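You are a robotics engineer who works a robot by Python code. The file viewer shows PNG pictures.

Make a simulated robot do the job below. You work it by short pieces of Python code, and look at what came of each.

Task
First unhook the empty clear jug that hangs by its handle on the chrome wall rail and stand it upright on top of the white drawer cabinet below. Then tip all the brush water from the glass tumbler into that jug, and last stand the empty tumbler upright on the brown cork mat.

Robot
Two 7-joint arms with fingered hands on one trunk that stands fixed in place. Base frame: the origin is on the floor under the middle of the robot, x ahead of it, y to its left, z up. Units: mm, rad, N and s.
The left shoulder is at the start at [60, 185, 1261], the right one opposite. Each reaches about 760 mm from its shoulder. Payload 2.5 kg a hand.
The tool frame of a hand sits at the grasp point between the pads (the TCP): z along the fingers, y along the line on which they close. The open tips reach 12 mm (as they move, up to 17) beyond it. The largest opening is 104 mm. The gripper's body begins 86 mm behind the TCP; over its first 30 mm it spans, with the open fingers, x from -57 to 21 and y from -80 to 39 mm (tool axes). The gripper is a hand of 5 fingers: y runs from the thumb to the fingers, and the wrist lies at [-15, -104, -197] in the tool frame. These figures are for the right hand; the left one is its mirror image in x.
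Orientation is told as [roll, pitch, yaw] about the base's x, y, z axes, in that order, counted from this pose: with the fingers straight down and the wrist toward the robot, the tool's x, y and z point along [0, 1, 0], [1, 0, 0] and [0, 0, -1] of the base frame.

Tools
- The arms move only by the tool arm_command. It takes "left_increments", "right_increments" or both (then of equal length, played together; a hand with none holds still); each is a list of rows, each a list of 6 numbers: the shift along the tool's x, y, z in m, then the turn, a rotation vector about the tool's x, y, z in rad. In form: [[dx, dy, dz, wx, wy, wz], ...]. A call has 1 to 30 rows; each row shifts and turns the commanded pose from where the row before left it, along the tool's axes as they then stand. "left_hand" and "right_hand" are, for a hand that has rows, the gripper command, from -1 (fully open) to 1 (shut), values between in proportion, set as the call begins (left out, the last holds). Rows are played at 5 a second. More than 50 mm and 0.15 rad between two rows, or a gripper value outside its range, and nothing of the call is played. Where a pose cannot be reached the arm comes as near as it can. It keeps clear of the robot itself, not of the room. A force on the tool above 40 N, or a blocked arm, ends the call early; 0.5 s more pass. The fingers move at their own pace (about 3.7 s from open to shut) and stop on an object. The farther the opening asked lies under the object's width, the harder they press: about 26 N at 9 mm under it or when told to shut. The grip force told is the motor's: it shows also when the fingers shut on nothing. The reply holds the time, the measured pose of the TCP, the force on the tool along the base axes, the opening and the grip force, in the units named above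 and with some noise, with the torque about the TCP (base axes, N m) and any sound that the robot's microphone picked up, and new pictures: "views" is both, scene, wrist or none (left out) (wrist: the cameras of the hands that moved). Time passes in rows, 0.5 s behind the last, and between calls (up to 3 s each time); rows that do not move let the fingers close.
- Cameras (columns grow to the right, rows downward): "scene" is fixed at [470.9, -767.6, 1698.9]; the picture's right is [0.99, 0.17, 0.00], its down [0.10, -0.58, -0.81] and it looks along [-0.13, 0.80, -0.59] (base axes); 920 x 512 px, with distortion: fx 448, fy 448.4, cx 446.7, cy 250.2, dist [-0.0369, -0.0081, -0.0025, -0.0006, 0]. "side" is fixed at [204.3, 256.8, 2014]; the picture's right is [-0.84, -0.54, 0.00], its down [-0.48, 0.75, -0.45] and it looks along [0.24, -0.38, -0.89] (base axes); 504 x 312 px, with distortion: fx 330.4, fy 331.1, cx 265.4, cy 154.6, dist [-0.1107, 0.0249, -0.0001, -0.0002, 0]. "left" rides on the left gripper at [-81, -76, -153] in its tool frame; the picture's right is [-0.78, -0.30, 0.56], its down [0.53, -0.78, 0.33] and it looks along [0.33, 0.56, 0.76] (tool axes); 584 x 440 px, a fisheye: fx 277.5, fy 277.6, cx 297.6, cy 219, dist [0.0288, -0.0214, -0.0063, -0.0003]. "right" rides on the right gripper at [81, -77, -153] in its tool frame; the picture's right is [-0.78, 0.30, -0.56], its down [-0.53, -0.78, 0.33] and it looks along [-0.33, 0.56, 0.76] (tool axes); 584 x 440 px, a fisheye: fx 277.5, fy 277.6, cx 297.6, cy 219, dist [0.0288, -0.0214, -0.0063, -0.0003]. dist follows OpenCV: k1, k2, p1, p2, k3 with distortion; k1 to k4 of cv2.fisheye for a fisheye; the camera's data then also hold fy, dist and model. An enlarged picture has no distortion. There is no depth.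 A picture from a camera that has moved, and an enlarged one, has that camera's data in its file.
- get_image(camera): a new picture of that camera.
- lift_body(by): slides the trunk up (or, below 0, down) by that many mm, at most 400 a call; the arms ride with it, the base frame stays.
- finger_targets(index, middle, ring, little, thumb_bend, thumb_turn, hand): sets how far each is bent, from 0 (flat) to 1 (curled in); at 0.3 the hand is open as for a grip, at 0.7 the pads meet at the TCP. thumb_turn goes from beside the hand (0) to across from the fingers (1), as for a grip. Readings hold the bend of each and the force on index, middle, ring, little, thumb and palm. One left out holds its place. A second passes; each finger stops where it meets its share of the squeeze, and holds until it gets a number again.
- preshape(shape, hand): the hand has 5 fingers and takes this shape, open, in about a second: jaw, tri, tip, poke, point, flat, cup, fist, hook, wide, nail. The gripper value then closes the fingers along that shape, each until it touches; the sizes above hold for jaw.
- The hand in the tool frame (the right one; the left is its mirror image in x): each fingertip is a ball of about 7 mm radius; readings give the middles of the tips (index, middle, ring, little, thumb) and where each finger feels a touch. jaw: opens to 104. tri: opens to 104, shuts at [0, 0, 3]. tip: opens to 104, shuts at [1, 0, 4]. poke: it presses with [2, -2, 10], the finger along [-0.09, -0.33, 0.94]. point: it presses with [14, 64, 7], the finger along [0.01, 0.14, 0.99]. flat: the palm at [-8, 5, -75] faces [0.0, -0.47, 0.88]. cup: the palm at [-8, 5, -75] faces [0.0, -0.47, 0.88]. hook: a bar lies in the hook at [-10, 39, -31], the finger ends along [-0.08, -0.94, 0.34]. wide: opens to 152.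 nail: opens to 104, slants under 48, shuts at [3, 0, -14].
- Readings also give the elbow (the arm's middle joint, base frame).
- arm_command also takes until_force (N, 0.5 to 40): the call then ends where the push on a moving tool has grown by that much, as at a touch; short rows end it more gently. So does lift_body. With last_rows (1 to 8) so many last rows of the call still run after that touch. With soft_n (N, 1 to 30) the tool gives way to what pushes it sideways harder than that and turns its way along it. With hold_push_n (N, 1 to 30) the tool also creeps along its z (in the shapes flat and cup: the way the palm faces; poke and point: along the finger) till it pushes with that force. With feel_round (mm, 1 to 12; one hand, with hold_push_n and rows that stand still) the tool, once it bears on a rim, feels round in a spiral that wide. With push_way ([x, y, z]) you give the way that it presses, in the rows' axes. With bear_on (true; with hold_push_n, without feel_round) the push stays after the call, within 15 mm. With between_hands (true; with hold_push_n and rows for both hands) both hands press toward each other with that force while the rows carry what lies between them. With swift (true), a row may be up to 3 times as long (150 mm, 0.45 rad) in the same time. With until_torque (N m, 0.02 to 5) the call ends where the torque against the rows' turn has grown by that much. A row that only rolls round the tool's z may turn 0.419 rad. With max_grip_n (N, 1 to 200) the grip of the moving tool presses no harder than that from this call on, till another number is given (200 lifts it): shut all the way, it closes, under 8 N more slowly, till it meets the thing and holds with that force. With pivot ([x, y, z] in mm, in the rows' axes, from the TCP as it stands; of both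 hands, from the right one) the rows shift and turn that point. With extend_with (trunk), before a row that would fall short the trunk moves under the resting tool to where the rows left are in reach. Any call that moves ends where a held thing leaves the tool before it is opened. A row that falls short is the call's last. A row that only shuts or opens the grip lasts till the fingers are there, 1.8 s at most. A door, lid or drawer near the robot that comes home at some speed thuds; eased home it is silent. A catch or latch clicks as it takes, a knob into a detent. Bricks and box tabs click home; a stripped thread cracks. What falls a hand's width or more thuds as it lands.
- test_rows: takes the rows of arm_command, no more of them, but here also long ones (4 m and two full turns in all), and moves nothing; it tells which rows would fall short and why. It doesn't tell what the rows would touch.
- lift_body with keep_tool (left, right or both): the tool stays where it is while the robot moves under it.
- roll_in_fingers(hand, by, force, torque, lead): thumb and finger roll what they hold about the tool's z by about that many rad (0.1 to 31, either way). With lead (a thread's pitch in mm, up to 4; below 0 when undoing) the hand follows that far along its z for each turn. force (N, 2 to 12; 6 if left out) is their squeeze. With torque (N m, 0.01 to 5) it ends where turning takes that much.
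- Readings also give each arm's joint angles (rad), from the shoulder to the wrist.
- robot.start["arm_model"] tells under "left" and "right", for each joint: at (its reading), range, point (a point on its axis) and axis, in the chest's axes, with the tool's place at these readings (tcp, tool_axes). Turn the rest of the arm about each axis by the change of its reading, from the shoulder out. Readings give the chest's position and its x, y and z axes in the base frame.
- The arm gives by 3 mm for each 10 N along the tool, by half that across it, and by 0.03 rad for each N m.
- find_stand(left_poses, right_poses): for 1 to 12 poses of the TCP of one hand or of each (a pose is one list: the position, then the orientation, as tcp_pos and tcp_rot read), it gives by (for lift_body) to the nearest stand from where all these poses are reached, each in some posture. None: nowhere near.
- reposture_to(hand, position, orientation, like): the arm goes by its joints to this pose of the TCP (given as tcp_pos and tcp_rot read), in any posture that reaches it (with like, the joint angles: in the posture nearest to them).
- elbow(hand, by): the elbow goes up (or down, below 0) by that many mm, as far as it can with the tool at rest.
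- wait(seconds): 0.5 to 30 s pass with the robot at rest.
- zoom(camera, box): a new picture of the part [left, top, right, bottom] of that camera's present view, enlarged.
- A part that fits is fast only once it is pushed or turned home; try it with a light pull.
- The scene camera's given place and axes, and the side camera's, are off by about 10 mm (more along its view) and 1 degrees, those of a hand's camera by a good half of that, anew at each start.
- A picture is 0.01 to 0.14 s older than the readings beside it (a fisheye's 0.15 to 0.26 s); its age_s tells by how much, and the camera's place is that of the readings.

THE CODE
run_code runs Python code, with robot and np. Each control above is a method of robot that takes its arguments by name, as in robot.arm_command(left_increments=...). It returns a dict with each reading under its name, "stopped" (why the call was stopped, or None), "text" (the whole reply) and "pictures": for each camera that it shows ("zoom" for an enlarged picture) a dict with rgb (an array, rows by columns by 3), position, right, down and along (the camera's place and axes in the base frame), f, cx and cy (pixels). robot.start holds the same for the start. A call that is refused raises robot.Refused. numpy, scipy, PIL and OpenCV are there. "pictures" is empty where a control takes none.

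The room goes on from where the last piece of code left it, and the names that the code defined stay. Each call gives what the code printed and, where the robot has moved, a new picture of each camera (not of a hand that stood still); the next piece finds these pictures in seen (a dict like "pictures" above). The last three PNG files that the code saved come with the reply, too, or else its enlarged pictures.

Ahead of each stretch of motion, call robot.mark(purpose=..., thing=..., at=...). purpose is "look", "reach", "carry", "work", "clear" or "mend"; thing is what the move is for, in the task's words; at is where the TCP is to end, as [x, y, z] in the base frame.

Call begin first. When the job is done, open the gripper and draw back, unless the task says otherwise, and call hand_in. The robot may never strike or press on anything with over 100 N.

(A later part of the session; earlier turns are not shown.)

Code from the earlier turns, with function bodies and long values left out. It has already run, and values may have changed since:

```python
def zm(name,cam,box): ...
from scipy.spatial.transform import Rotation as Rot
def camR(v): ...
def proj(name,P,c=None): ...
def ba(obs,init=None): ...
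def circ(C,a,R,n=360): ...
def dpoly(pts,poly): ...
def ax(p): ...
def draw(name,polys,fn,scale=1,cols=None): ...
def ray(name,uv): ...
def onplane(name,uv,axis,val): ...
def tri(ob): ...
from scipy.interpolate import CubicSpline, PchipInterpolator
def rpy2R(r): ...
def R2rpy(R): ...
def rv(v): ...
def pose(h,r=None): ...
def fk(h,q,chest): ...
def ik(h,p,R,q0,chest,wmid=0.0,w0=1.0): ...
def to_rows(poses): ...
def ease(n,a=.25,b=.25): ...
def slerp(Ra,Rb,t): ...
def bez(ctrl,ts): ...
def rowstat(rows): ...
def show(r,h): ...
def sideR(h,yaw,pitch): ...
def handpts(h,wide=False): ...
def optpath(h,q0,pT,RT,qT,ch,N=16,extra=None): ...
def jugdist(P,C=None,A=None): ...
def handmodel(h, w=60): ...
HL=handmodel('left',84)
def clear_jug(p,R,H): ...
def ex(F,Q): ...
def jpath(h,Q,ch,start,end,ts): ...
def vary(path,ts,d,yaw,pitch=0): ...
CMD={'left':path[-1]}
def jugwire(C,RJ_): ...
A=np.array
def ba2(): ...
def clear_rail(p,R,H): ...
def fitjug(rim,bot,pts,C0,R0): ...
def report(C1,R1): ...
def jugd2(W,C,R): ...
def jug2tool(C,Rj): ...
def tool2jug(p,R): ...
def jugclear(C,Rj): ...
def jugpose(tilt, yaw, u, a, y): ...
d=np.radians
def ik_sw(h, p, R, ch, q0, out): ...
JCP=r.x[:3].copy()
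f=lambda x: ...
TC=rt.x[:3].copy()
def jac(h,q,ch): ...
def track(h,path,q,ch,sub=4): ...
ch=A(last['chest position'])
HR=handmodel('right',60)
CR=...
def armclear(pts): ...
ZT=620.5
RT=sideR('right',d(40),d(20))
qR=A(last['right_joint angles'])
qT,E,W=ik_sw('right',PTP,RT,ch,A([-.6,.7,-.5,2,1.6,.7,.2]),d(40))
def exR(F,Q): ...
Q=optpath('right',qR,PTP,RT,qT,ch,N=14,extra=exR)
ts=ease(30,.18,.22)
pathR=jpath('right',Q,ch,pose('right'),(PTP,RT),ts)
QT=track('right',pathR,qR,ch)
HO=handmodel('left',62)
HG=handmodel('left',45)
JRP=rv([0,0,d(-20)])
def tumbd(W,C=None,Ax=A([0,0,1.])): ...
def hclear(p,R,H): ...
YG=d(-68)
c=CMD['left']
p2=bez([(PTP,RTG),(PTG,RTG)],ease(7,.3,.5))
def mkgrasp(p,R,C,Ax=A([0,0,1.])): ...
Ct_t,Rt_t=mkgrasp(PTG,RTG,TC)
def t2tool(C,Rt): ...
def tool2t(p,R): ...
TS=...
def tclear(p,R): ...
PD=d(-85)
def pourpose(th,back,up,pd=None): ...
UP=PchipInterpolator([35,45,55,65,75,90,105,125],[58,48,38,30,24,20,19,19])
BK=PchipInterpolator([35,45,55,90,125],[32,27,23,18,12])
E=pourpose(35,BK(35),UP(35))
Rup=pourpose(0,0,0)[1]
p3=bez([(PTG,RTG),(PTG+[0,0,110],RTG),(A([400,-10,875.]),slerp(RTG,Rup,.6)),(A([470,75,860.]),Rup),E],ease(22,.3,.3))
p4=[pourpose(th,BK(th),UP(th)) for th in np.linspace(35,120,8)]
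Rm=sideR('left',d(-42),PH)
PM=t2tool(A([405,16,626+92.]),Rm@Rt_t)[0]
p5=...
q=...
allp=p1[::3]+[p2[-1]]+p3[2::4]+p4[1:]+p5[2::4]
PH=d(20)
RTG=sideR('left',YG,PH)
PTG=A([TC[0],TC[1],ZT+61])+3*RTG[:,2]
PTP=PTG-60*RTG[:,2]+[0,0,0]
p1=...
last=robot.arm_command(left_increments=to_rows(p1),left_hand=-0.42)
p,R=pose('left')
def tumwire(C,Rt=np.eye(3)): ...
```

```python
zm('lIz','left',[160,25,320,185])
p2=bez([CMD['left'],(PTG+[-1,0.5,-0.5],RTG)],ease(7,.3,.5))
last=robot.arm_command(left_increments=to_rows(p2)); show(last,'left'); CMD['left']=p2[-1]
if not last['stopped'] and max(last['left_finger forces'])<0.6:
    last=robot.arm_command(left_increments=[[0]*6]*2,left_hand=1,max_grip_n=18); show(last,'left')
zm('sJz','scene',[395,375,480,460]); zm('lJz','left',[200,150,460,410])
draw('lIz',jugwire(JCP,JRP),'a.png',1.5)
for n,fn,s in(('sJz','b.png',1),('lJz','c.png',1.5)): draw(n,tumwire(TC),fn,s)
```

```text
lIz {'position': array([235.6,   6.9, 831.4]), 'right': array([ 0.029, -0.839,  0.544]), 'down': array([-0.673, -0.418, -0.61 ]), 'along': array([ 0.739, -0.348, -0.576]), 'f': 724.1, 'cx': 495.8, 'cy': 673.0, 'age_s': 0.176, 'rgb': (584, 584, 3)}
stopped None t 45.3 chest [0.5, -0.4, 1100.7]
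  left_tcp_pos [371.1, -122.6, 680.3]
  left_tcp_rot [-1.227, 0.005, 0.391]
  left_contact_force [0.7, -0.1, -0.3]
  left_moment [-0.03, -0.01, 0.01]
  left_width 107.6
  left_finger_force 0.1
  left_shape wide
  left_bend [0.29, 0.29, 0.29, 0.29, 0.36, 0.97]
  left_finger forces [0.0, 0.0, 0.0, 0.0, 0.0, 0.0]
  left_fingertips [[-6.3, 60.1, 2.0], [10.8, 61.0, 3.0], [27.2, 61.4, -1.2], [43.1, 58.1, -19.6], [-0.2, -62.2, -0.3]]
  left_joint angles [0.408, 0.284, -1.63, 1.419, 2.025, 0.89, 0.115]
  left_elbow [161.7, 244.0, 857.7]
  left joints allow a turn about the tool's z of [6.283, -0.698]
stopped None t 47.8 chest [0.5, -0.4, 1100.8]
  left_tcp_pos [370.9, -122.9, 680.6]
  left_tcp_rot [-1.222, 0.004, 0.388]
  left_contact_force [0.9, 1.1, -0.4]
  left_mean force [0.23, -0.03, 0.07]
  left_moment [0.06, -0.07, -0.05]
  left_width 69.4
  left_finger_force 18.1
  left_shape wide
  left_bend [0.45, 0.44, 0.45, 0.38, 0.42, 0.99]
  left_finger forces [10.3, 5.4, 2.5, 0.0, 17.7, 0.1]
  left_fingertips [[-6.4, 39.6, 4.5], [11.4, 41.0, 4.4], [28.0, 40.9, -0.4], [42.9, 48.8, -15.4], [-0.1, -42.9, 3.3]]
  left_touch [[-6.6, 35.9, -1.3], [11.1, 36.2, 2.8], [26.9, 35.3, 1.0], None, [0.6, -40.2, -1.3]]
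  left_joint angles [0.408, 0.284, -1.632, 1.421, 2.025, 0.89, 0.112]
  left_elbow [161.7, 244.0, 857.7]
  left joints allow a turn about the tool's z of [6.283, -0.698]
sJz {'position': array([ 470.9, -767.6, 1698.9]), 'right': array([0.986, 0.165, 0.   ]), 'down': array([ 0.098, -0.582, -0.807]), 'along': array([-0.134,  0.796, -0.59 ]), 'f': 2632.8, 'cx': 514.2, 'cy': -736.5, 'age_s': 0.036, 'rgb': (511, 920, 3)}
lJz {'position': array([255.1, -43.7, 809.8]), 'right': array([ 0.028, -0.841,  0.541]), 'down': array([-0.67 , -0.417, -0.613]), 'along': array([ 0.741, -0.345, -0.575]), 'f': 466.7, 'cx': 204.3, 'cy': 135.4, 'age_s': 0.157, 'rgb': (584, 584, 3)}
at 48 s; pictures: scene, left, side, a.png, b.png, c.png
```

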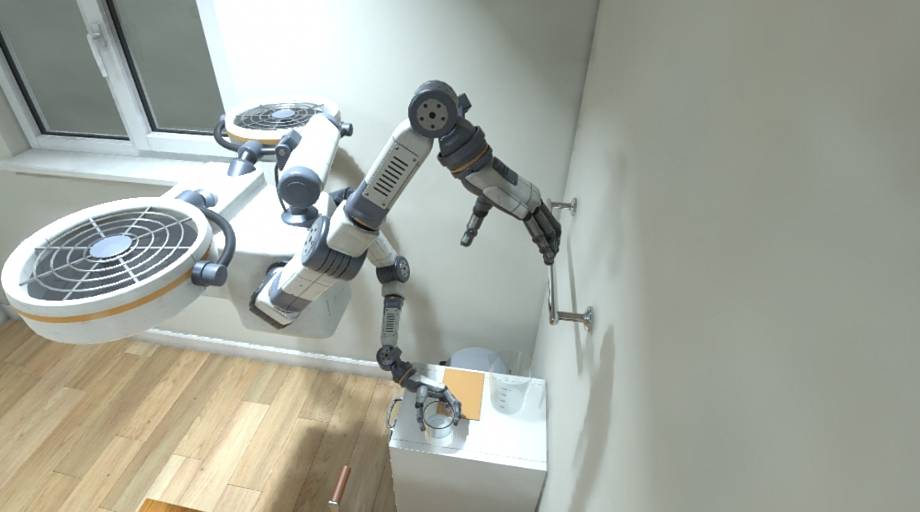

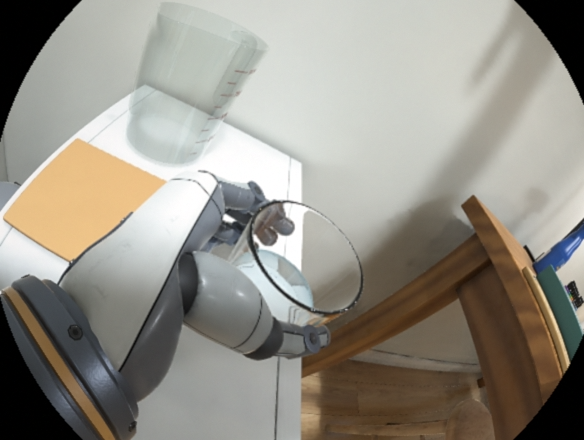

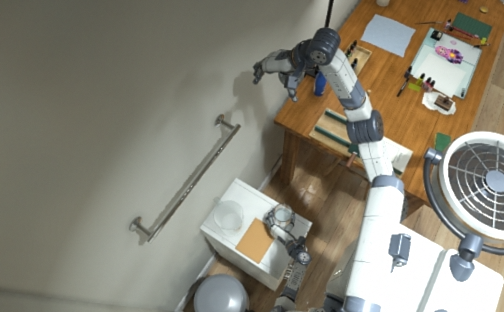

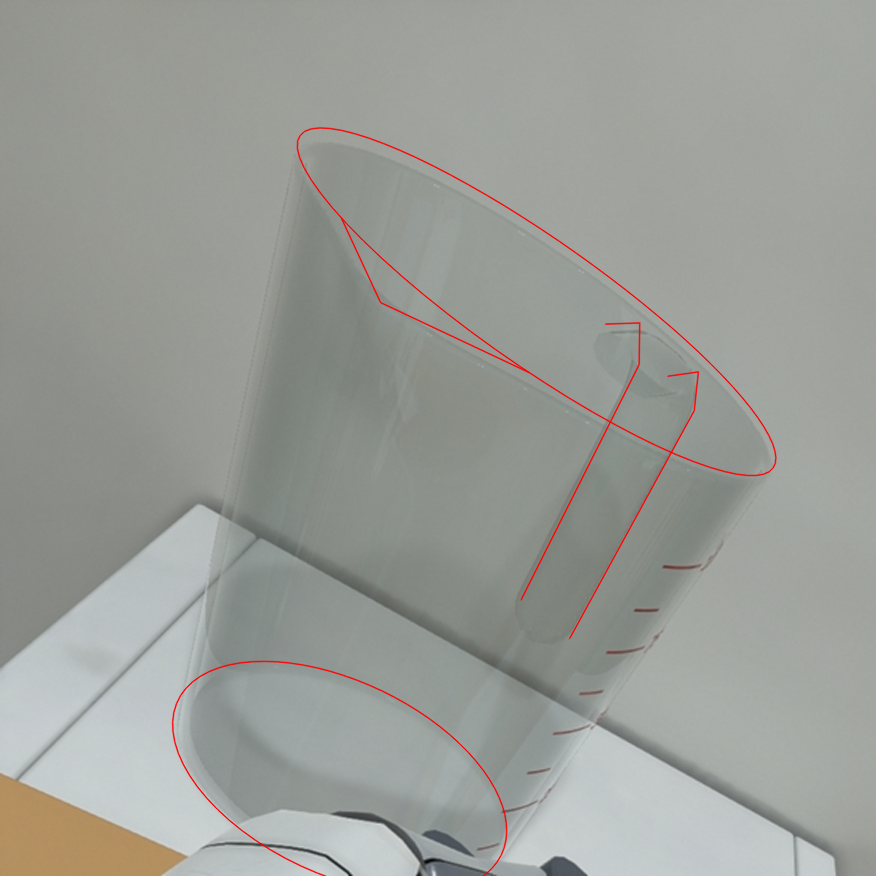

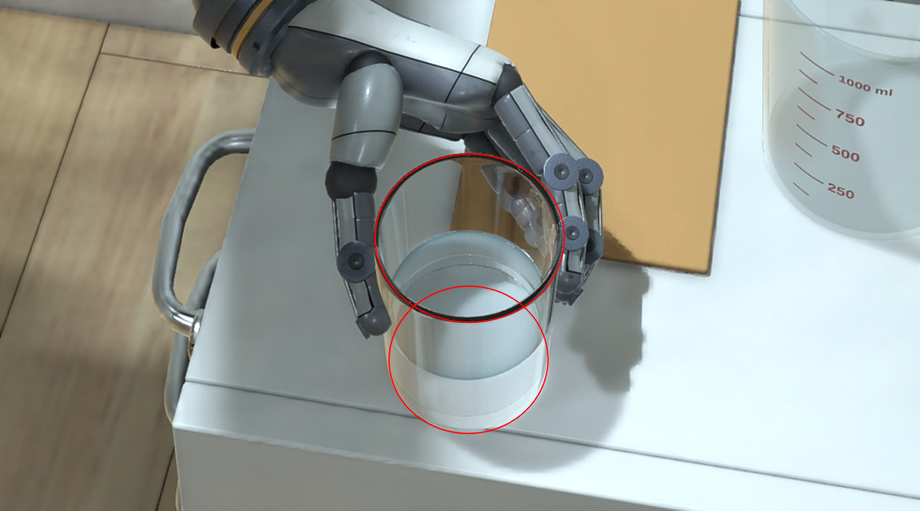

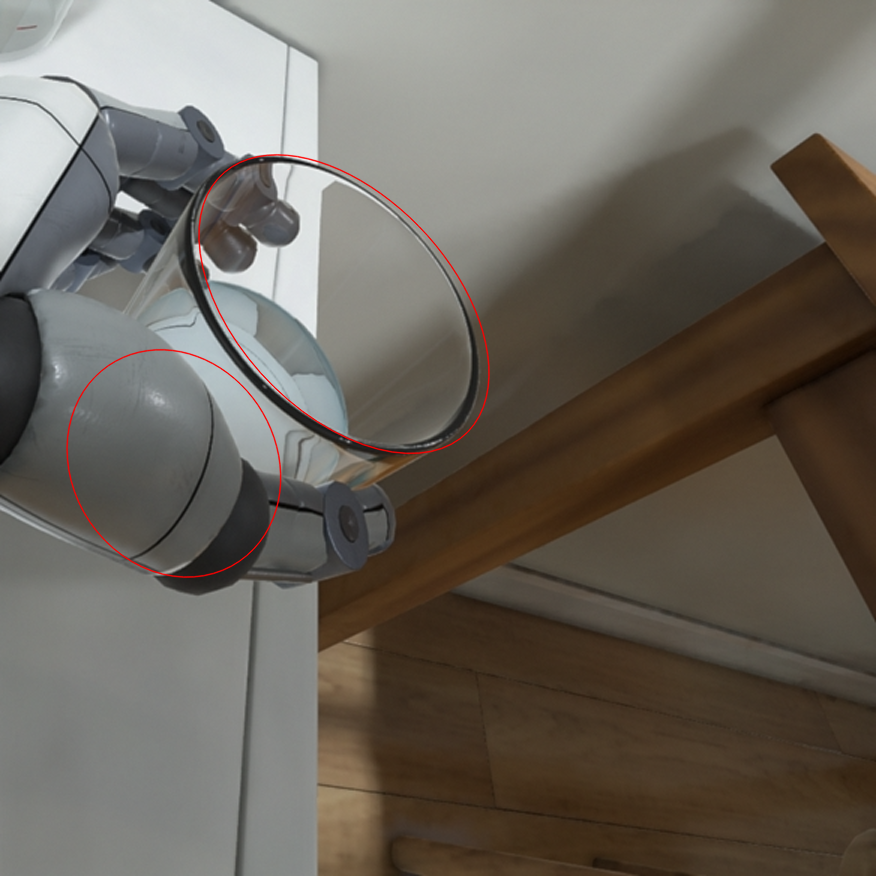

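```python
JCP=A([535.8,18,764.5]); TC=TC+[0,1,-1]
def mkgrasp(p,R,C,Ax=A([0,0,1.])):
    dv=R@A([0,-.68,.73]); dv-=Ax*(dv@Ax); dv/=np.linalg.norm(dv); Rt=np.c_[dv,np.cross(Ax,dv),Ax]
    return R.T@(C-p),R.T@Rt
Ct_t,Rt_t=mkgrasp(*pose('left'),TC); HG=handmodel('left',43); GZ=pose('left')[0][2]; RGR=pose('left')[1]
PD=d(-82)
UP=PchipInterpolator([30,45,55,65,75,90,105,125],[63,48,38,32,27,22,20,19]); BK=PchipInterpolator([30,45,55,90,125],[32,25,21,16,10])
for th in(30,45,55,65,75,90,105,120): x=pourpose(th,BK(th),UP(th)); print(th,x[0].round(),tclear(*x),hclear(*x,HG)[0],(x[0]+x[1]@A([15,-104,-197])).round())
c=CMD['left']
E=pourpose(30,BK(30),UP(30)); Rup=pourpose(0,0,0)[1]
p3=bez([c,(c[0]+[0,0,115],c[1]),(A([405,-20,880.]),slerp(c[1],Rup,.6)),(A([465,75,870.]),pourpose(5,0,0)[1]),E],ease(24,.35,.35))
print(rowstat(to_rows(p3)),[(tclear(*x),hclear(*x,HG)[0]) for x in p3])
print([round(np.degrees(np.arccos(min(1,tool2t(*x)[1][2,2])))) for x in p3],[round(x[0][2]) for x in p3])
TH=PchipInterpolator([0,1,2,5,22,27,29,30],[30,31.5,35,48,91,113,119,120])(np.arange(31))
p4=[pourpose(th,BK(th),UP(th)) for th in TH]; print(TH.round(1),rowstat(to_rows(p4)))
q=A(last['left_joint angles'])
for nm,pp in zip('34',[p3,p4]):
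    QQ=track('left',pp,q,ch); q=QQ[-1]; print(nm,QQ.min(0).round(2),QQ.max(0).round(2))
print(robot.test_rows(left_increments=to_rows(p3[::2]+p4[2::2]))['text'])
```

```text
30 [529.  97. 819.] 12 28 [320.  94. 897.]
45 [530.  90. 817.] 14 19 [323.  67. 898.]
55 [531.  85. 815.] 13 14 [326.  48. 896.]
65 [531.  80. 817.] 15 13 [329.  29. 895.]
75 [532.  75. 819.] 18 14 [331.  11. 893.]
90 [534.  65. 823.] 22 17 [335. -17. 885.]
105 [535.  52. 828.] 20 23 [339. -44. 874.]
120 [537.  38. 831.] 19 29 [342. -68. 857.]
(24, np.float64(22.625267063274656), np.float64(0.05962217005318513)) [(123, 90), (123, 90), (122, 90), (121, 89), (118, 86), (113, 82), (107, 76), (99, 68), (88, 61), (76, 54), (63, 51), (49, 49), (37, 47), (28, 49), (26, 54), (25, 59), (23, 65), (19, 67), (13, 62), (9, 54), (10, 47), (12, 39), (12, 34), (12, 30), (12, 28)]
[0, 0, 0, 0, 0, 0, 0, 0, 1, 1, 1, 2, 3, 4, 6, 8, 10, 13, 16, 20, 23, 26, 28, 29, 30] [680, 682, 689, 701, 715, 733, 752, 771, 789, 805, 819, 831, 840, 847, 851, 853, 853, 850, 846, 840, 834, 828, 823, 820, 819]
[ 30.   31.5  35.   39.3  44.   48.   51.3  54.2  57.   59.6  61.9  64.2  66.4  68.5  70.6  72.7  74.9  77.1  79.5  82.1  84.8  87.8  91.   94.9
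  99.5 104.4 109.  113.  116.5 119.  120. ] (30, np.float64(4.608307749432432), np.float64(0.08495547663842734))
3 [ 0.41  0.28 -1.63  1.42  2.02  0.89 -0.73] [ 0.72  0.69 -1.32  2.2   2.7   1.4   0.11]
4 [ 0.72  0.01 -1.81  1.27  2.7   1.38 -1.96] [ 1.02  0.64 -1.35  1.9   2.72  1.86 -0.73]
every row is in reach
left fingertips at the last pose, as now bent (base frame): [[572.0, 27.0, 849.0], [568.0, 38.0, 862.0], [559.0, 47.0, 874.0], [553.0, 43.0, 896.0], [508.0, 51.0, 804.0]]
at 48 s; pictures: scene, side
```

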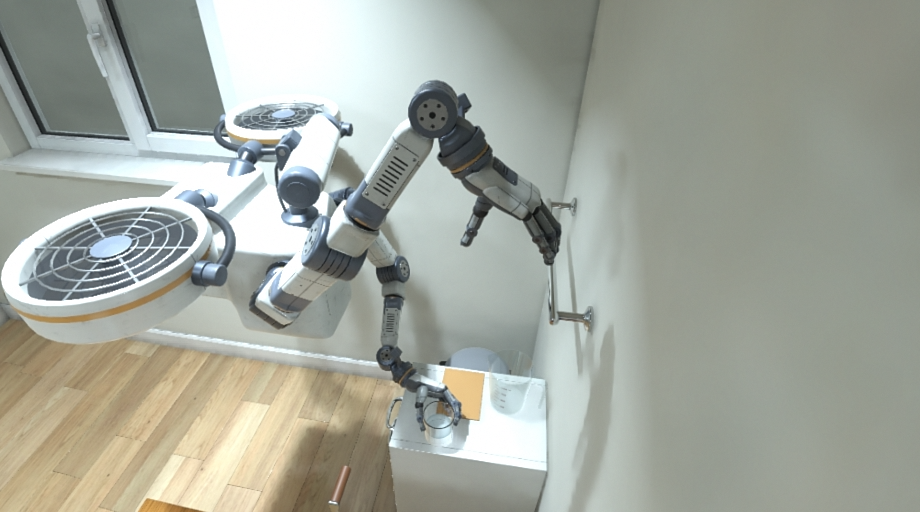

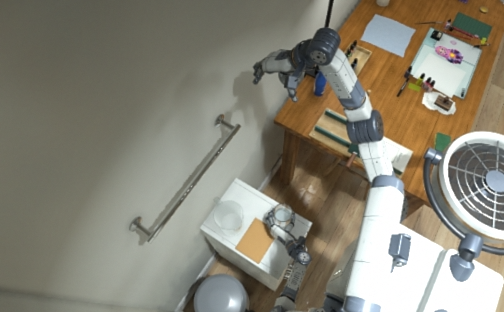

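```python
PD=d(-90)
UP=PchipInterpolator([30,45,55,65,75,90,105,125],[68,50,39,32,27,22,20,19])
E=pourpose(30,BK(30),UP(30)); Rup=pourpose(0,0,0)[1]
p3=bez([c,(c[0]+[0,0,115],c[1]),(A([405,-20,880.]),slerp(c[1],Rup,.6)),(A([480,80,880.]),pourpose(5,0,0)[1]),E],ease(24,.35,.35))
cl=[(tclear(*x),hclear(*x,HG)[0]) for x in p3]; print(rowstat(to_rows(p3)),cl)
p4=[pourpose(th,BK(th),UP(th)) for th in TH]; print([(tclear(*x),hclear(*x,HG)[0]) for x in p4])
q=A(last['left_joint angles'])
for nm,pp in zip('34',[p3,p4]):
    QQ=track('left',pp,q,ch); q=QQ[-1]; print(nm,QQ.min(0).round(2),QQ.max(0).round(2))
t=robot.test_rows(left_increments=to_rows(p3[::2]+p4[2::2]))['text']; print(t)
if t.startswith('every') and A(cl).min()>=12:
    robot.mark(purpose="carry",thing="the glass tumbler, to the jug's mouth",at=E[0].round().tolist())
    last=robot.arm_command(left_increments=to_rows(p3)); show(last,'left'); CMD['left']=p3[-1]
    p,R=pose('left'); print(p-E[0],Rot.from_matrix(R@E[1].T).as_rotvec())
    zm('sKz','scene',[460,295,570,405]); zm('lKz','left',[200,150,460,410]); zm('rKz','right',[40,185,150,295])
    for n,fn,s in(('sKz','a.png',1),('lKz','b.png',1.5),('rKz','c.png',1)): draw(n,tumwire(*tool2t(p,R))+jugwire(JCP,JRP)[:1],fn,s)
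```

```text
(24, np.float64(23.20426328634011), np.float64(0.05861128767780066)) [(123, 90), (123, 90), (122, 90), (121, 89), (118, 86), (113, 82), (107, 75), (98, 67), (87, 59), (74, 50), (60, 45), (45, 45), (34, 44), (28, 48), (29, 56), (30, 63), (28, 67), (25, 70), (19, 68), (13, 61), (11, 53), (14, 45), (15, 39), (15, 35), (15, 33)]
[(15, 33), (15, 32), (16, 29), (15, 26), (15, 22), (14, 19), (14, 17), (14, 15), (14, 14), (14, 14), (14, 14), (15, 13), (15, 13), (16, 13), (17, 13), (17, 13), (18, 14), (19, 14), (19, 14), (20, 15), (21, 15), (22, 16), (22, 17), (21, 19), (21, 20), (20, 22), (20, 24), (19, 26), (19, 27), (19, 28), (19, 29)]
3 [ 0.41  0.28 -1.63  1.42  2.02  0.89 -0.7 ] [ 0.8   0.8  -1.36  2.2   2.75  1.22  0.11]
4 [ 0.8   0.11 -1.86  1.42  2.69  1.18 -1.93] [ 1.06  0.74 -1.4   1.89  2.75  1.78 -0.7 ]
every row is in reach
left fingertips at the last pose, as now bent (base frame): [[573.0, 22.0, 849.0], [570.0, 34.0, 862.0], [563.0, 43.0, 874.0], [556.0, 40.0, 895.0], [512.0, 54.0, 804.0]]
at 48 s; pictures: scene, side
```

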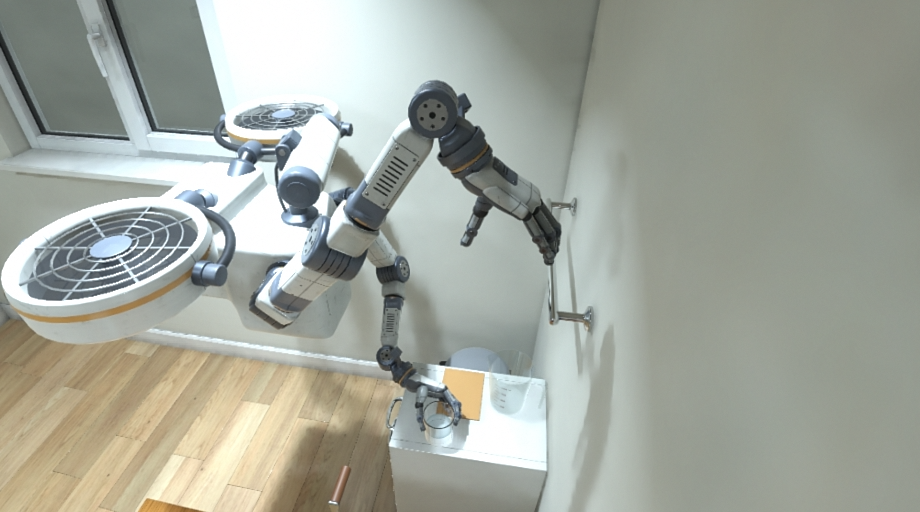

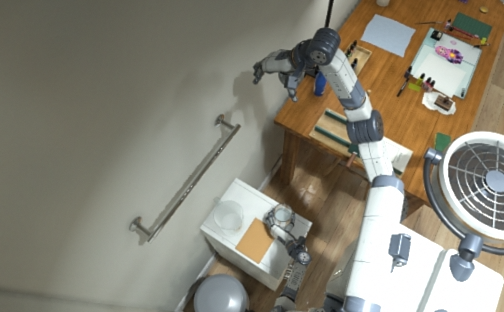

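```python
PD=d(-82)
E=pourpose(30,BK(30),UP(30)); Rup=pourpose(0,0,0)[1]
p3=bez([c,(c[0]+[0,0,115],c[1]),(A([405,-20,875.]),slerp(c[1],Rup,.6)),(A([480,85,888.]),pourpose(5,0,0)[1]),E],ease(24,.35,.35))
cl=[(tclear(*x),hclear(*x,HG)[0]) for x in p3]; print(rowstat(to_rows(p3)),cl)
p4=[pourpose(th,BK(th),UP(th)) for th in TH]
t=robot.test_rows(left_increments=to_rows(p3[::2]+p4[2::2]))['text']; print(t)
if t.startswith('every') and A(cl).min()>=12:
    robot.mark(purpose="carry",thing="the glass tumbler, to the jug's mouth",at=E[0].round().tolist())
    last=robot.arm_command(left_increments=to_rows(p3)); show(last,'left'); CMD['left']=p3[-1]
    p,R=pose('left'); print(p-E[0],Rot.from_matrix(R@E[1].T).as_rotvec())
    zm('sKz','scene',[460,295,570,405]); zm('lKz','left',[200,150,460,410]); zm('rKz','right',[40,185,150,295])
    for n,fn,s in(('sKz','a.png',1),('lKz','b.png',1.5),('rKz','c.png',1)): draw(n,tumwire(*tool2t(p,R))+jugwire(JCP,JRP)[:1],fn,s)
```

```text
(24, np.float64(23.310298030166674), np.float64(0.05962217005318513)) [(123, 90), (123, 90), (122, 90), (121, 89), (118, 86), (113, 82), (107, 75), (98, 68), (87, 60), (74, 53), (60, 49), (45, 47), (34, 47), (29, 51), (30, 59), (31, 66), (30, 72), (27, 75), (22, 71), (17, 63), (15, 55), (16, 46), (16, 40), (15, 35), (15, 33)]
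every row is in reach
left fingertips at the last pose, as now bent (base frame): [[572.0, 27.0, 849.0], [568.0, 38.0, 862.0], [559.0, 46.0, 874.0], [553.0, 43.0, 895.0], [508.0, 50.0, 804.0]]
stopped None t 53.0 chest [0.8, -0.3, 1101.4]
  left_tcp_pos [529.4, 96.5, 824.1]
  left_tcp_rot [-0.833, -0.353, 0.853]
  left_contact_force [0.0, 0.4, -4.3]
  left_moment [-0.09, -0.03, 0.02]
  left_width 68.9
  left_finger_force 18.1
  left_shape wide
  left_bend [0.46, 0.44, 0.46, 0.45, 0.42, 0.99]
  left_finger forces [9.6, 4.9, 2.1, 0.0, 18.3, 0.1]
  left_fingertips [[-4.9, 38.8, 4.4], [11.4, 41.0, 4.4], [28.1, 38.9, -0.4], [41.7, 41.1, -12.2], [-0.1, -42.9, 3.3]]
  left_touch [[-4.9, 36.1, -2.3], [10.9, 35.7, 2.8], [27.5, 34.3, 1.9], None, [-0.1, -38.3, -1.4]]
  left_joint angles [0.749, 0.644, -1.368, 1.906, 2.724, 1.395, -0.721]
  left_elbow [217.4, 330.4, 936.5]
  left joints allow a turn about the tool's z of [6.109, -1.571]
[ 0.388 -0.243 -0.137] [-0.002  0.003  0.002]
sKz {'position': array([ 470.9, -767.6, 1698.9]), 'right': array([0.986, 0.165, 0.   ]), 'down': array([ 0.098, -0.582, -0.807]), 'along': array([-0.134,  0.796, -0.59 ]), 'f': 2051.6, 'cx': 144.1, 'cy': -205.1, 'age_s': 0.046, 'rgb': (511, 920, 3)}
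lKz {'position': array([401.8,  38.7, 950.7]), 'right': array([ 0.477, -0.874,  0.088]), 'down': array([-0.423, -0.316, -0.849]), 'along': array([ 0.77 ,  0.368, -0.521]), 'f': 466.7, 'cx': 204.3, 'cy': 135.4, 'age_s': 0.167, 'rgb': (584, 584, 3)}
rKz {'position': array([ 405.8, -140.7, 1469.2]), 'right': array([ 0.296, -0.776,  0.557]), 'down': array([-0.777, -0.534, -0.332]), 'along': array([ 0.555, -0.335, -0.762]), 'f': 730.4, 'cx': 1011.2, 'cy': 207.2, 'age_s': 0.195, 'rgb': (584, 584, 3)}
at 53 s; pictures: scene, left, side, a.png, b.png, c.png
```

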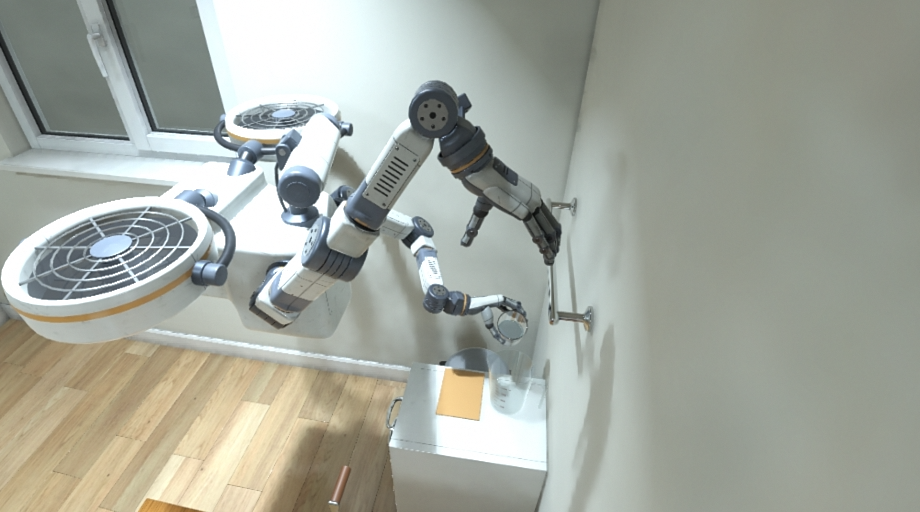

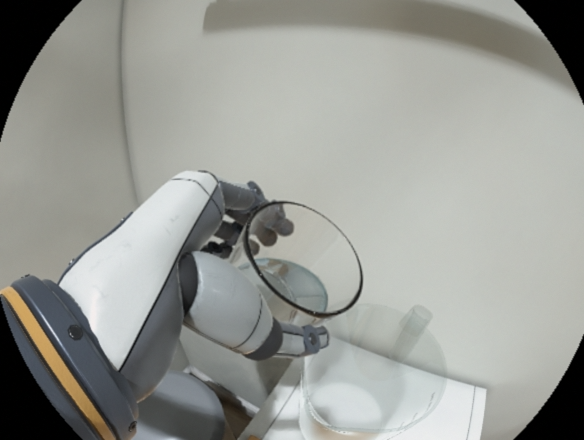

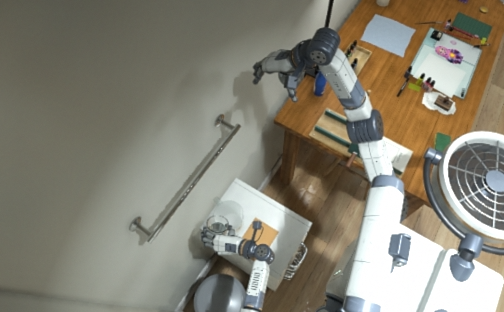

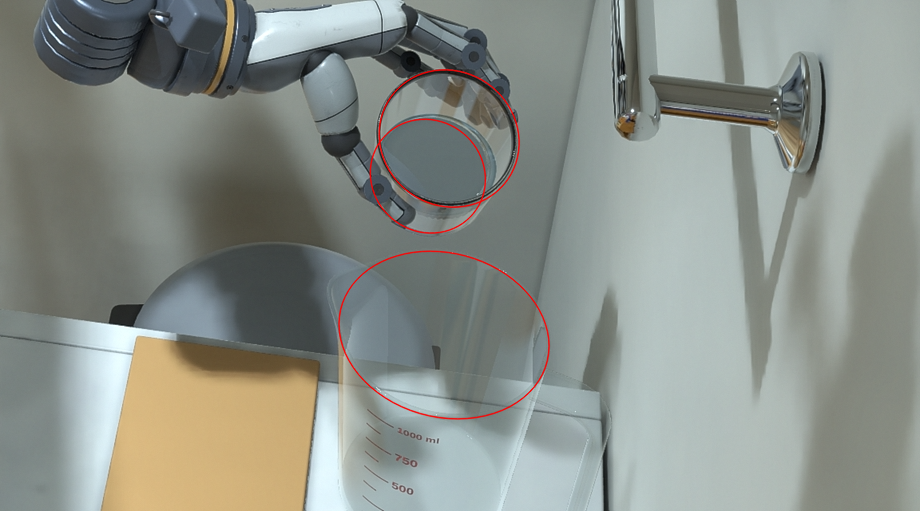

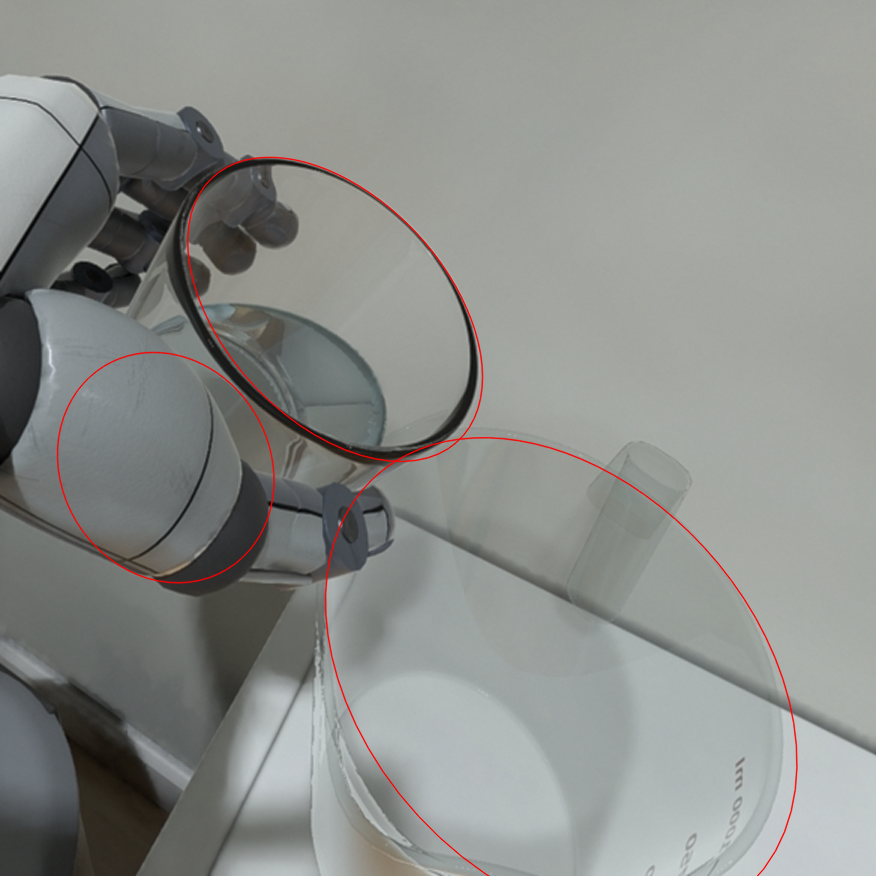

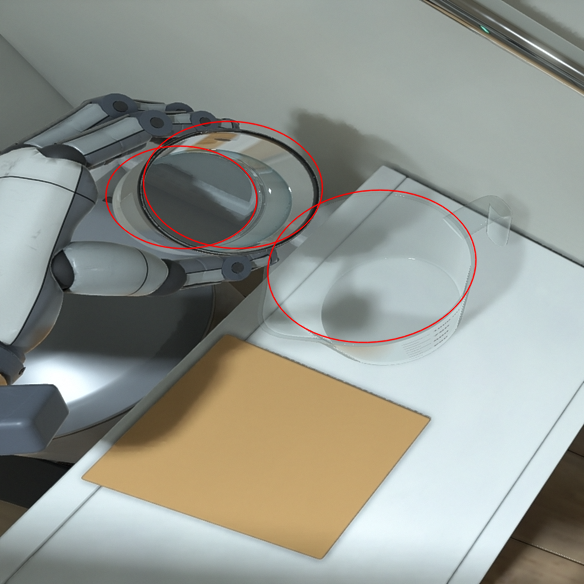

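```python
p4=[(p+A([1.5,1.5,0])*min(1,i/5),R) for i,(p,R) in enumerate(p4)]
t=robot.test_rows(left_increments=to_rows(p4))['text']; print(t)
if t.startswith('every'):
    robot.mark(purpose="work",thing="tip the brush water from the glass tumbler into the jug",at=p4[-1][0].round().tolist())
    last=robot.arm_command(left_increments=to_rows(p4)); show(last,'left'); CMD['left']=p4[-1]
    last=robot.wait(seconds=1.5); show(last,'left')
    p,R=pose('left'); print(p-p4[-1][0],Rot.from_matrix(R@p4[-1][1].T).as_rotvec())
    zm('sLz','scene',[455,305,575,425]); zm('lLz','left',[220,130,520,430]); zm('rLz','right',[45,190,165,310])
```

```text
every row is in reach
left fingertips at the last pose, as now bent (base frame): [[573.0, 30.0, 850.0], [569.0, 40.0, 862.0], [560.0, 49.0, 874.0], [550.0, 49.0, 889.0], [509.0, 52.0, 803.0]]
stopped None t 59.6 chest [0.7, -0.4, 1101.1]
  left_tcp_pos [538.8, 39.4, 831.5]
  left_tcp_rot [1.017, -0.653, -0.305]
  left_contact_force [-0.3, -0.9, -2.4]
  left_moment [-0.03, 0.01, 0.01]
  left_width 66.8
  left_finger_force 17.7
  left_shape wide
  left_bend [0.46, 0.44, 0.46, 0.45, 0.44, 0.99]
  left_finger forces [9.4, 5.0, 2.3, 0.0, 18.7, 0.0]
  left_fingertips [[-7.1, 38.1, 4.5], [11.0, 39.9, 4.5], [28.1, 38.9, -0.4], [41.7, 41.1, -12.2], [0.0, -43.3, 3.2]]
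  left_touch [[-7.0, 34.7, -1.3], [10.9, 36.0, 3.1], [27.4, 33.7, 0.1], None, [0.1, -39.2, -0.7]]
  left_joint angles [0.801, 0.023, -1.478, 1.265, 2.374, 1.717, -2.155]
  left_elbow [255.6, 171.4, 915.1]
  left joints allow a turn about the tool's z of [0.698, -0.524]
stopped None t 61.1 chest [0.7, -0.4, 1101.1]
  left_tcp_pos [538.9, 39.5, 831.8]
  left_tcp_rot [1.026, -0.652, -0.308]
  left_contact_force [0.4, -0.7, -1.7]
  left_mean force [0.14, -0.1, -2.6]
  left_moment [-0.04, -0.03, 0.03]
  left_width 66.8
  left_finger_force 18.0
  left_shape wide
  left_bend [0.46, 0.45, 0.46, 0.45, 0.43, 0.99]
  left_finger forces [8.7, 6.0, 2.4, 0.1, 19.1, 0.0]
  left_fingertips [[-5.8, 37.7, 3.6], [10.0, 39.9, 2.1], [26.9, 38.9, -0.4], [41.7, 41.1, -12.2], [0.0, -43.3, 3.2]]
  left_touch [[-6.4, 35.2, -1.6], [11.3, 36.2, 3.0], [27.0, 34.2, 0.3], None, [-0.1, -38.8, -0.5]]
  left_joint angles [0.803, 0.023, -1.478, 1.264, 2.372, 1.717, -2.159]
  left_elbow [255.6, 171.4, 915.1]
[0.073 0.415 1.285] [-0.     0.007  0.007]
sLz {'position': array([ 470.9, -767.6, 1698.9]), 'right': array([0.986, 0.165, 0.   ]), 'down': array([ 0.098, -0.582, -0.807]), 'along': array([-0.134,  0.796, -0.59 ]), 'f': 1874.1, 'cx': 170.9, 'cy': -229.3, 'age_s': 0.026, 'rgb': (511, 920, 3)}
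lLz {'position': array([ 424.6, -105.2,  792.1]), 'right': array([ 0.348, -0.034, -0.937]), 'down': array([-0.583,  0.775, -0.244]), 'along': array([0.734, 0.631, 0.25 ]), 'f': 317.2, 'cx': 113.4, 'cy': 136.7, 'age_s': 0.18, 'rgb': (584, 584, 3)}
rLz {'position': array([ 405.7, -140.7, 1469.3]), 'right': array([ 0.296, -0.776,  0.557]), 'down': array([-0.777, -0.534, -0.332]), 'along': array([ 0.555, -0.335, -0.762]), 'f': 694.9, 'cx': 942.7, 'cy': 173.2, 'age_s': 0.175, 'rgb': (584, 584, 3)}
at 61 s; pictures: scene, left, side, 165_zoom.png, 166_zoom.png, 167_zoom.png
```

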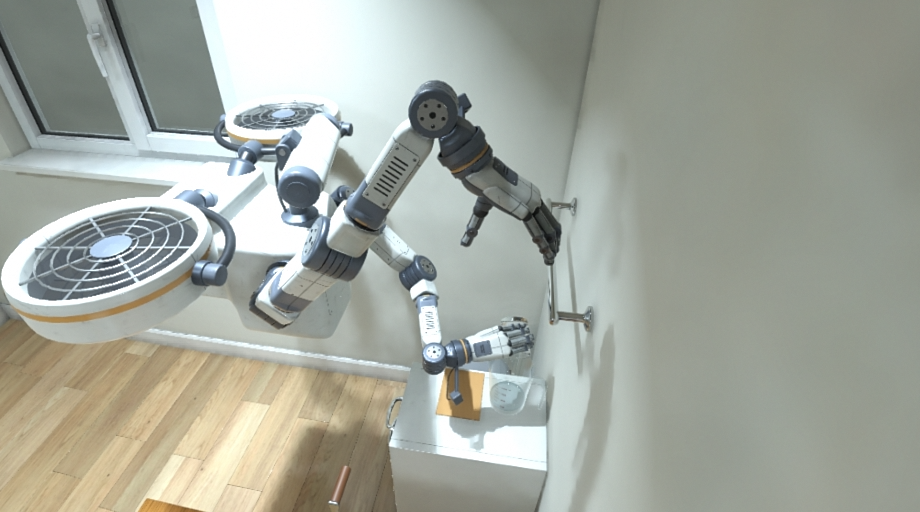

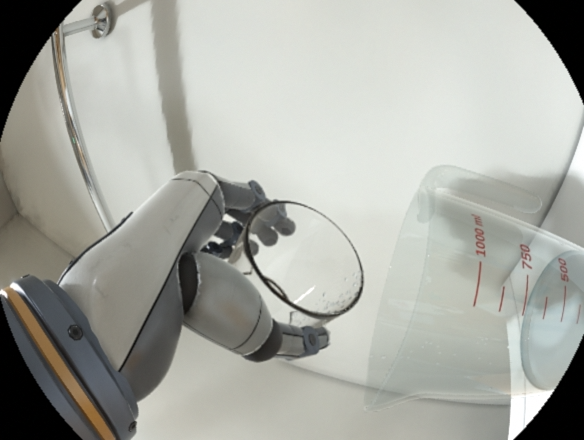

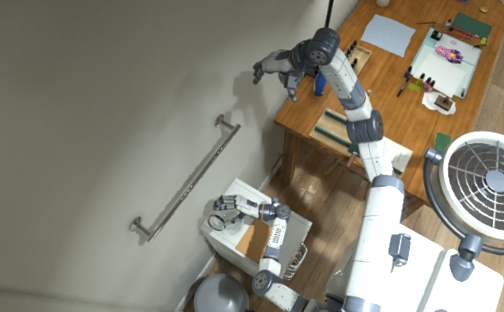

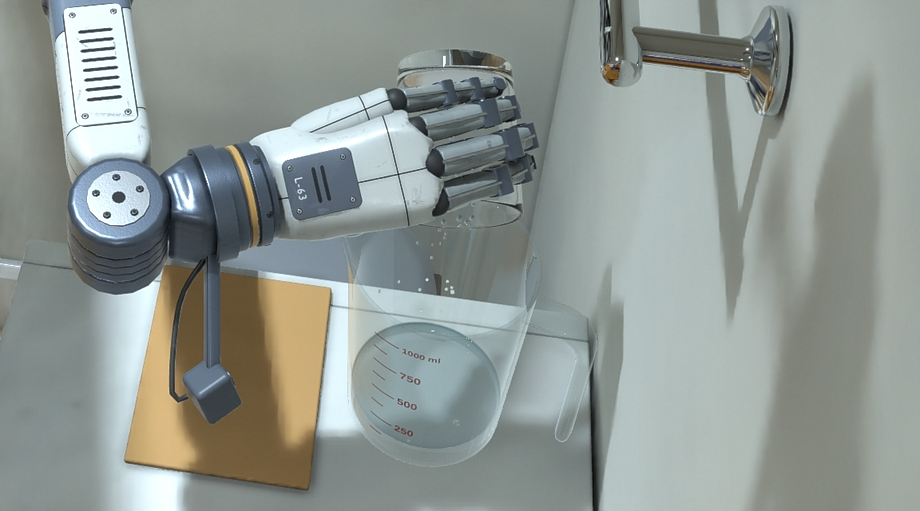

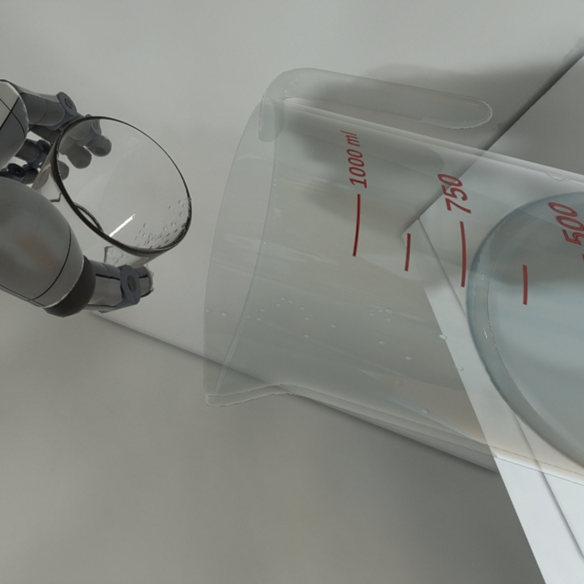

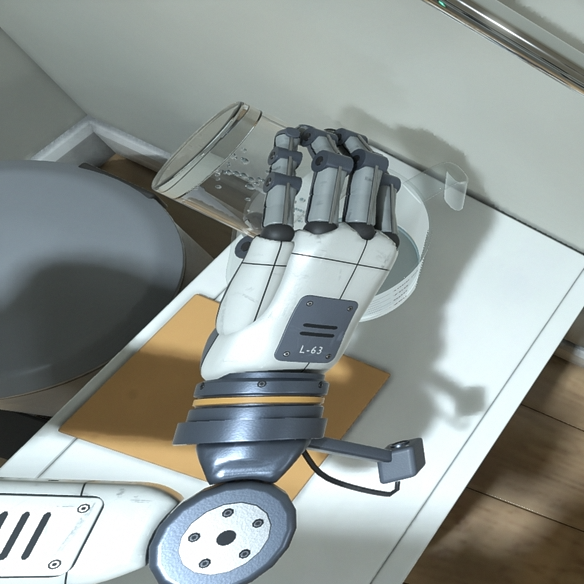

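```python
Rm=rv([0,0,d(23)])@RGR
PM=t2tool(A([405,14,TC[2]+5.]),Rm@Rt_t)[0]; print(PM)
c=CMD['left']; n=28; ts=ease(n,.2,.25)
pos=bez([c,(c[0]+[0,60,25],c[1]),(A([480,60,890.]),c[1]),(A([385,15,880.]),c[1]),(PM+[-8,0,110],c[1]),(PM+[0,0,12],c[1])],ts)
u=np.r_[ease(20,.2,.35),np.ones(n-20)]
Rup=pourpose(0,0,0)[1]; dy=Rot.from_matrix(Rm@Rup.T).as_rotvec(); print(dy)
p5=[(pp[0],rv(dy*uu)@pourpose(120*(1-uu),0,0)[1]) for pp,uu in zip(pos,u)]
cl=[(tclear(*x),hclear(*x,HG)[0]) for x in p5]; print(rowstat(to_rows(p5)),cl)
for x,uu in list(zip(p5,u))[::2]:
    C,Rt=tool2t(*x); lip=C+Rt@A([39.7,0,0]); print(round(120*(1-uu)),x[0].round(),round(np.hypot(*(lip-JCP)[:2])))
QQ=track('left',p5,last['left_joint angles'],ch); print(QQ.min(0).round(2),QQ.max(0).round(2))
print(robot.test_rows(left_increments=to_rows(p5))['text'])
```

```text
[409.262  10.837 685.6  ]
[ 0.     0.    -0.132]
(28, np.float64(17.305577380292547), np.float64(0.13092449998383268)) [(19, 29), (20, 29), (23, 30), (28, 33), (36, 36), (44, 41), (52, 46), (55, 51), (56, 56), (55, 60), (51, 64), (44, 69), (38, 75), (32, 81), (28, 83), (25, 72), (22, 61), (20, 50), (24, 41), (28, 34), (31, 29), (32, 25), (32, 21), (31, 21), (30, 22), (30, 23), (31, 24), (31, 24), (31, 24)]
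120 [539.  39. 831.] 12
114 [539.  46. 833.] 14
101 [535.  58. 842.] 17
86 [523.  66. 852.] 19
71 [507.  66. 860.] 31
56 [486.  60. 865.] 51
41 [465.  51. 864.] 74
26 [444.  41. 858.] 97
13 [427.  31. 845.] 116
3 [414.  23. 825.] 130
0 [407.  17. 798.] 138
0 [405.  13. 765.] 141
0 [406.  11. 732.] 140
0 [408.  11. 707.] 138
0 [409.  11. 698.] 138
[ 0.05  0.02 -1.48  1.26  1.94  0.94 -2.16] [ 0.8   0.57 -1.06  2.23  2.51  1.72 -0.02]
every row is in reach
left fingertips at the last pose, as now bent (base frame): [[441.0, 34.0, 702.0], [437.0, 39.0, 688.0], [430.0, 45.0, 673.0], [420.0, 58.0, 663.0], [381.0, -23.0, 698.0]]
at 61 s; pictures: scene, side
```

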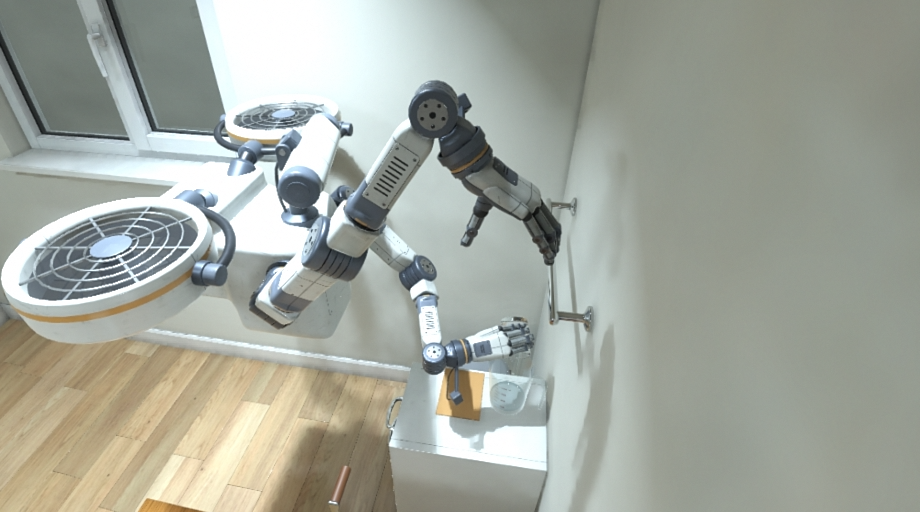

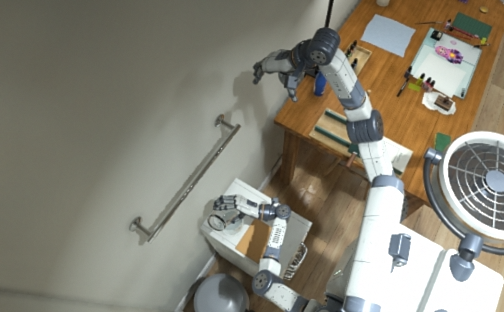

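```python
robot.mark(purpose="carry",thing="the empty tumbler, onto the brown cork mat",at=PM.round().tolist())
last=robot.arm_command(left_increments=to_rows(p5)); show(last,'left'); CMD['left']=p5[-1]
p,R=pose('left'); print(p-p5[-1][0],Rot.from_matrix(R@p5[-1][1].T).as_rotvec())
zm('sMz','scene',[420,335,530,435]); zm('lMz','left',[200,150,460,410]); zm('rMz','right',[40,215,160,335])
for n,fn,s in(('sMz','a.png',1),('lMz','b.png',1.5),('rMz','c.png',1)): draw(n,tumwire(*tool2t(p,R))+jugwire(JCP,JRP)[:1],fn,s)
```

```text
stopped None t 66.9 chest [0.6, -0.4, 1100.8]
  left_tcp_pos [409.5, 10.2, 697.6]
  left_tcp_rot [-1.221, 0.007, 0.794]
  left_contact_force [-0.5, 0.2, -2.5]
  left_moment [-0.02, 0.0, 0.03]
  left_width 66.7
  left_finger_force 18.2
  left_shape wide
  left_bend [0.46, 0.45, 0.46, 0.45, 0.43, 0.99]
  left_finger forces [9.1, 5.9, 2.3, 0.0, 17.5, 0.1]
  left_fingertips [[-5.8, 37.7, 3.6], [10.6, 40.3, 2.9], [27.8, 38.9, 0.2], [41.7, 41.1, -12.2], [-0.4, -44.6, 2.8]]
  left_touch [[-6.7, 34.3, -0.3], [10.8, 36.1, 1.9], [27.6, 33.9, -0.2], None, [-0.2, -38.7, -0.3]]
  left_joint angles [0.007, 0.405, -1.052, 1.628, 1.915, 0.883, -0.065]
  left_elbow [71.7, 274.9, 844.0]
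  left joints allow a turn about the tool's z of [6.283, -0.873]
[ 0.238 -0.637  0.   ] [-0.001  0.003  0.005]
sMz {'position': array([ 470.9, -767.6, 1698.9]), 'right': array([0.986, 0.165, 0.   ]), 'down': array([ 0.098, -0.582, -0.807]), 'along': array([-0.134,  0.796, -0.59 ]), 'f': 2247.9, 'cx': 316.0, 'cy': -426.3, 'age_s': 0.033, 'rgb': (511, 920, 3)}
lMz {'position': array([274.7,  37.7, 827.6]), 'right': array([ 0.359, -0.762,  0.539]), 'down': array([-0.456, -0.647, -0.611]), 'along': array([ 0.814, -0.026, -0.58 ]), 'f': 466.7, 'cx': 204.3, 'cy': 135.4, 'age_s': 0.154, 'rgb': (584, 584, 3)}
rMz {'position': array([ 405.6, -140.8, 1469.3]), 'right': array([ 0.296, -0.776,  0.557]), 'down': array([-0.777, -0.534, -0.332]), 'along': array([ 0.555, -0.335, -0.762]), 'f': 619.7, 'cx': 916.6, 'cy': 91.9, 'age_s': 0.182, 'rgb': (584, 584, 3)}
at 67 s; pictures: scene, left, side, a.png, b.png, c.png
```

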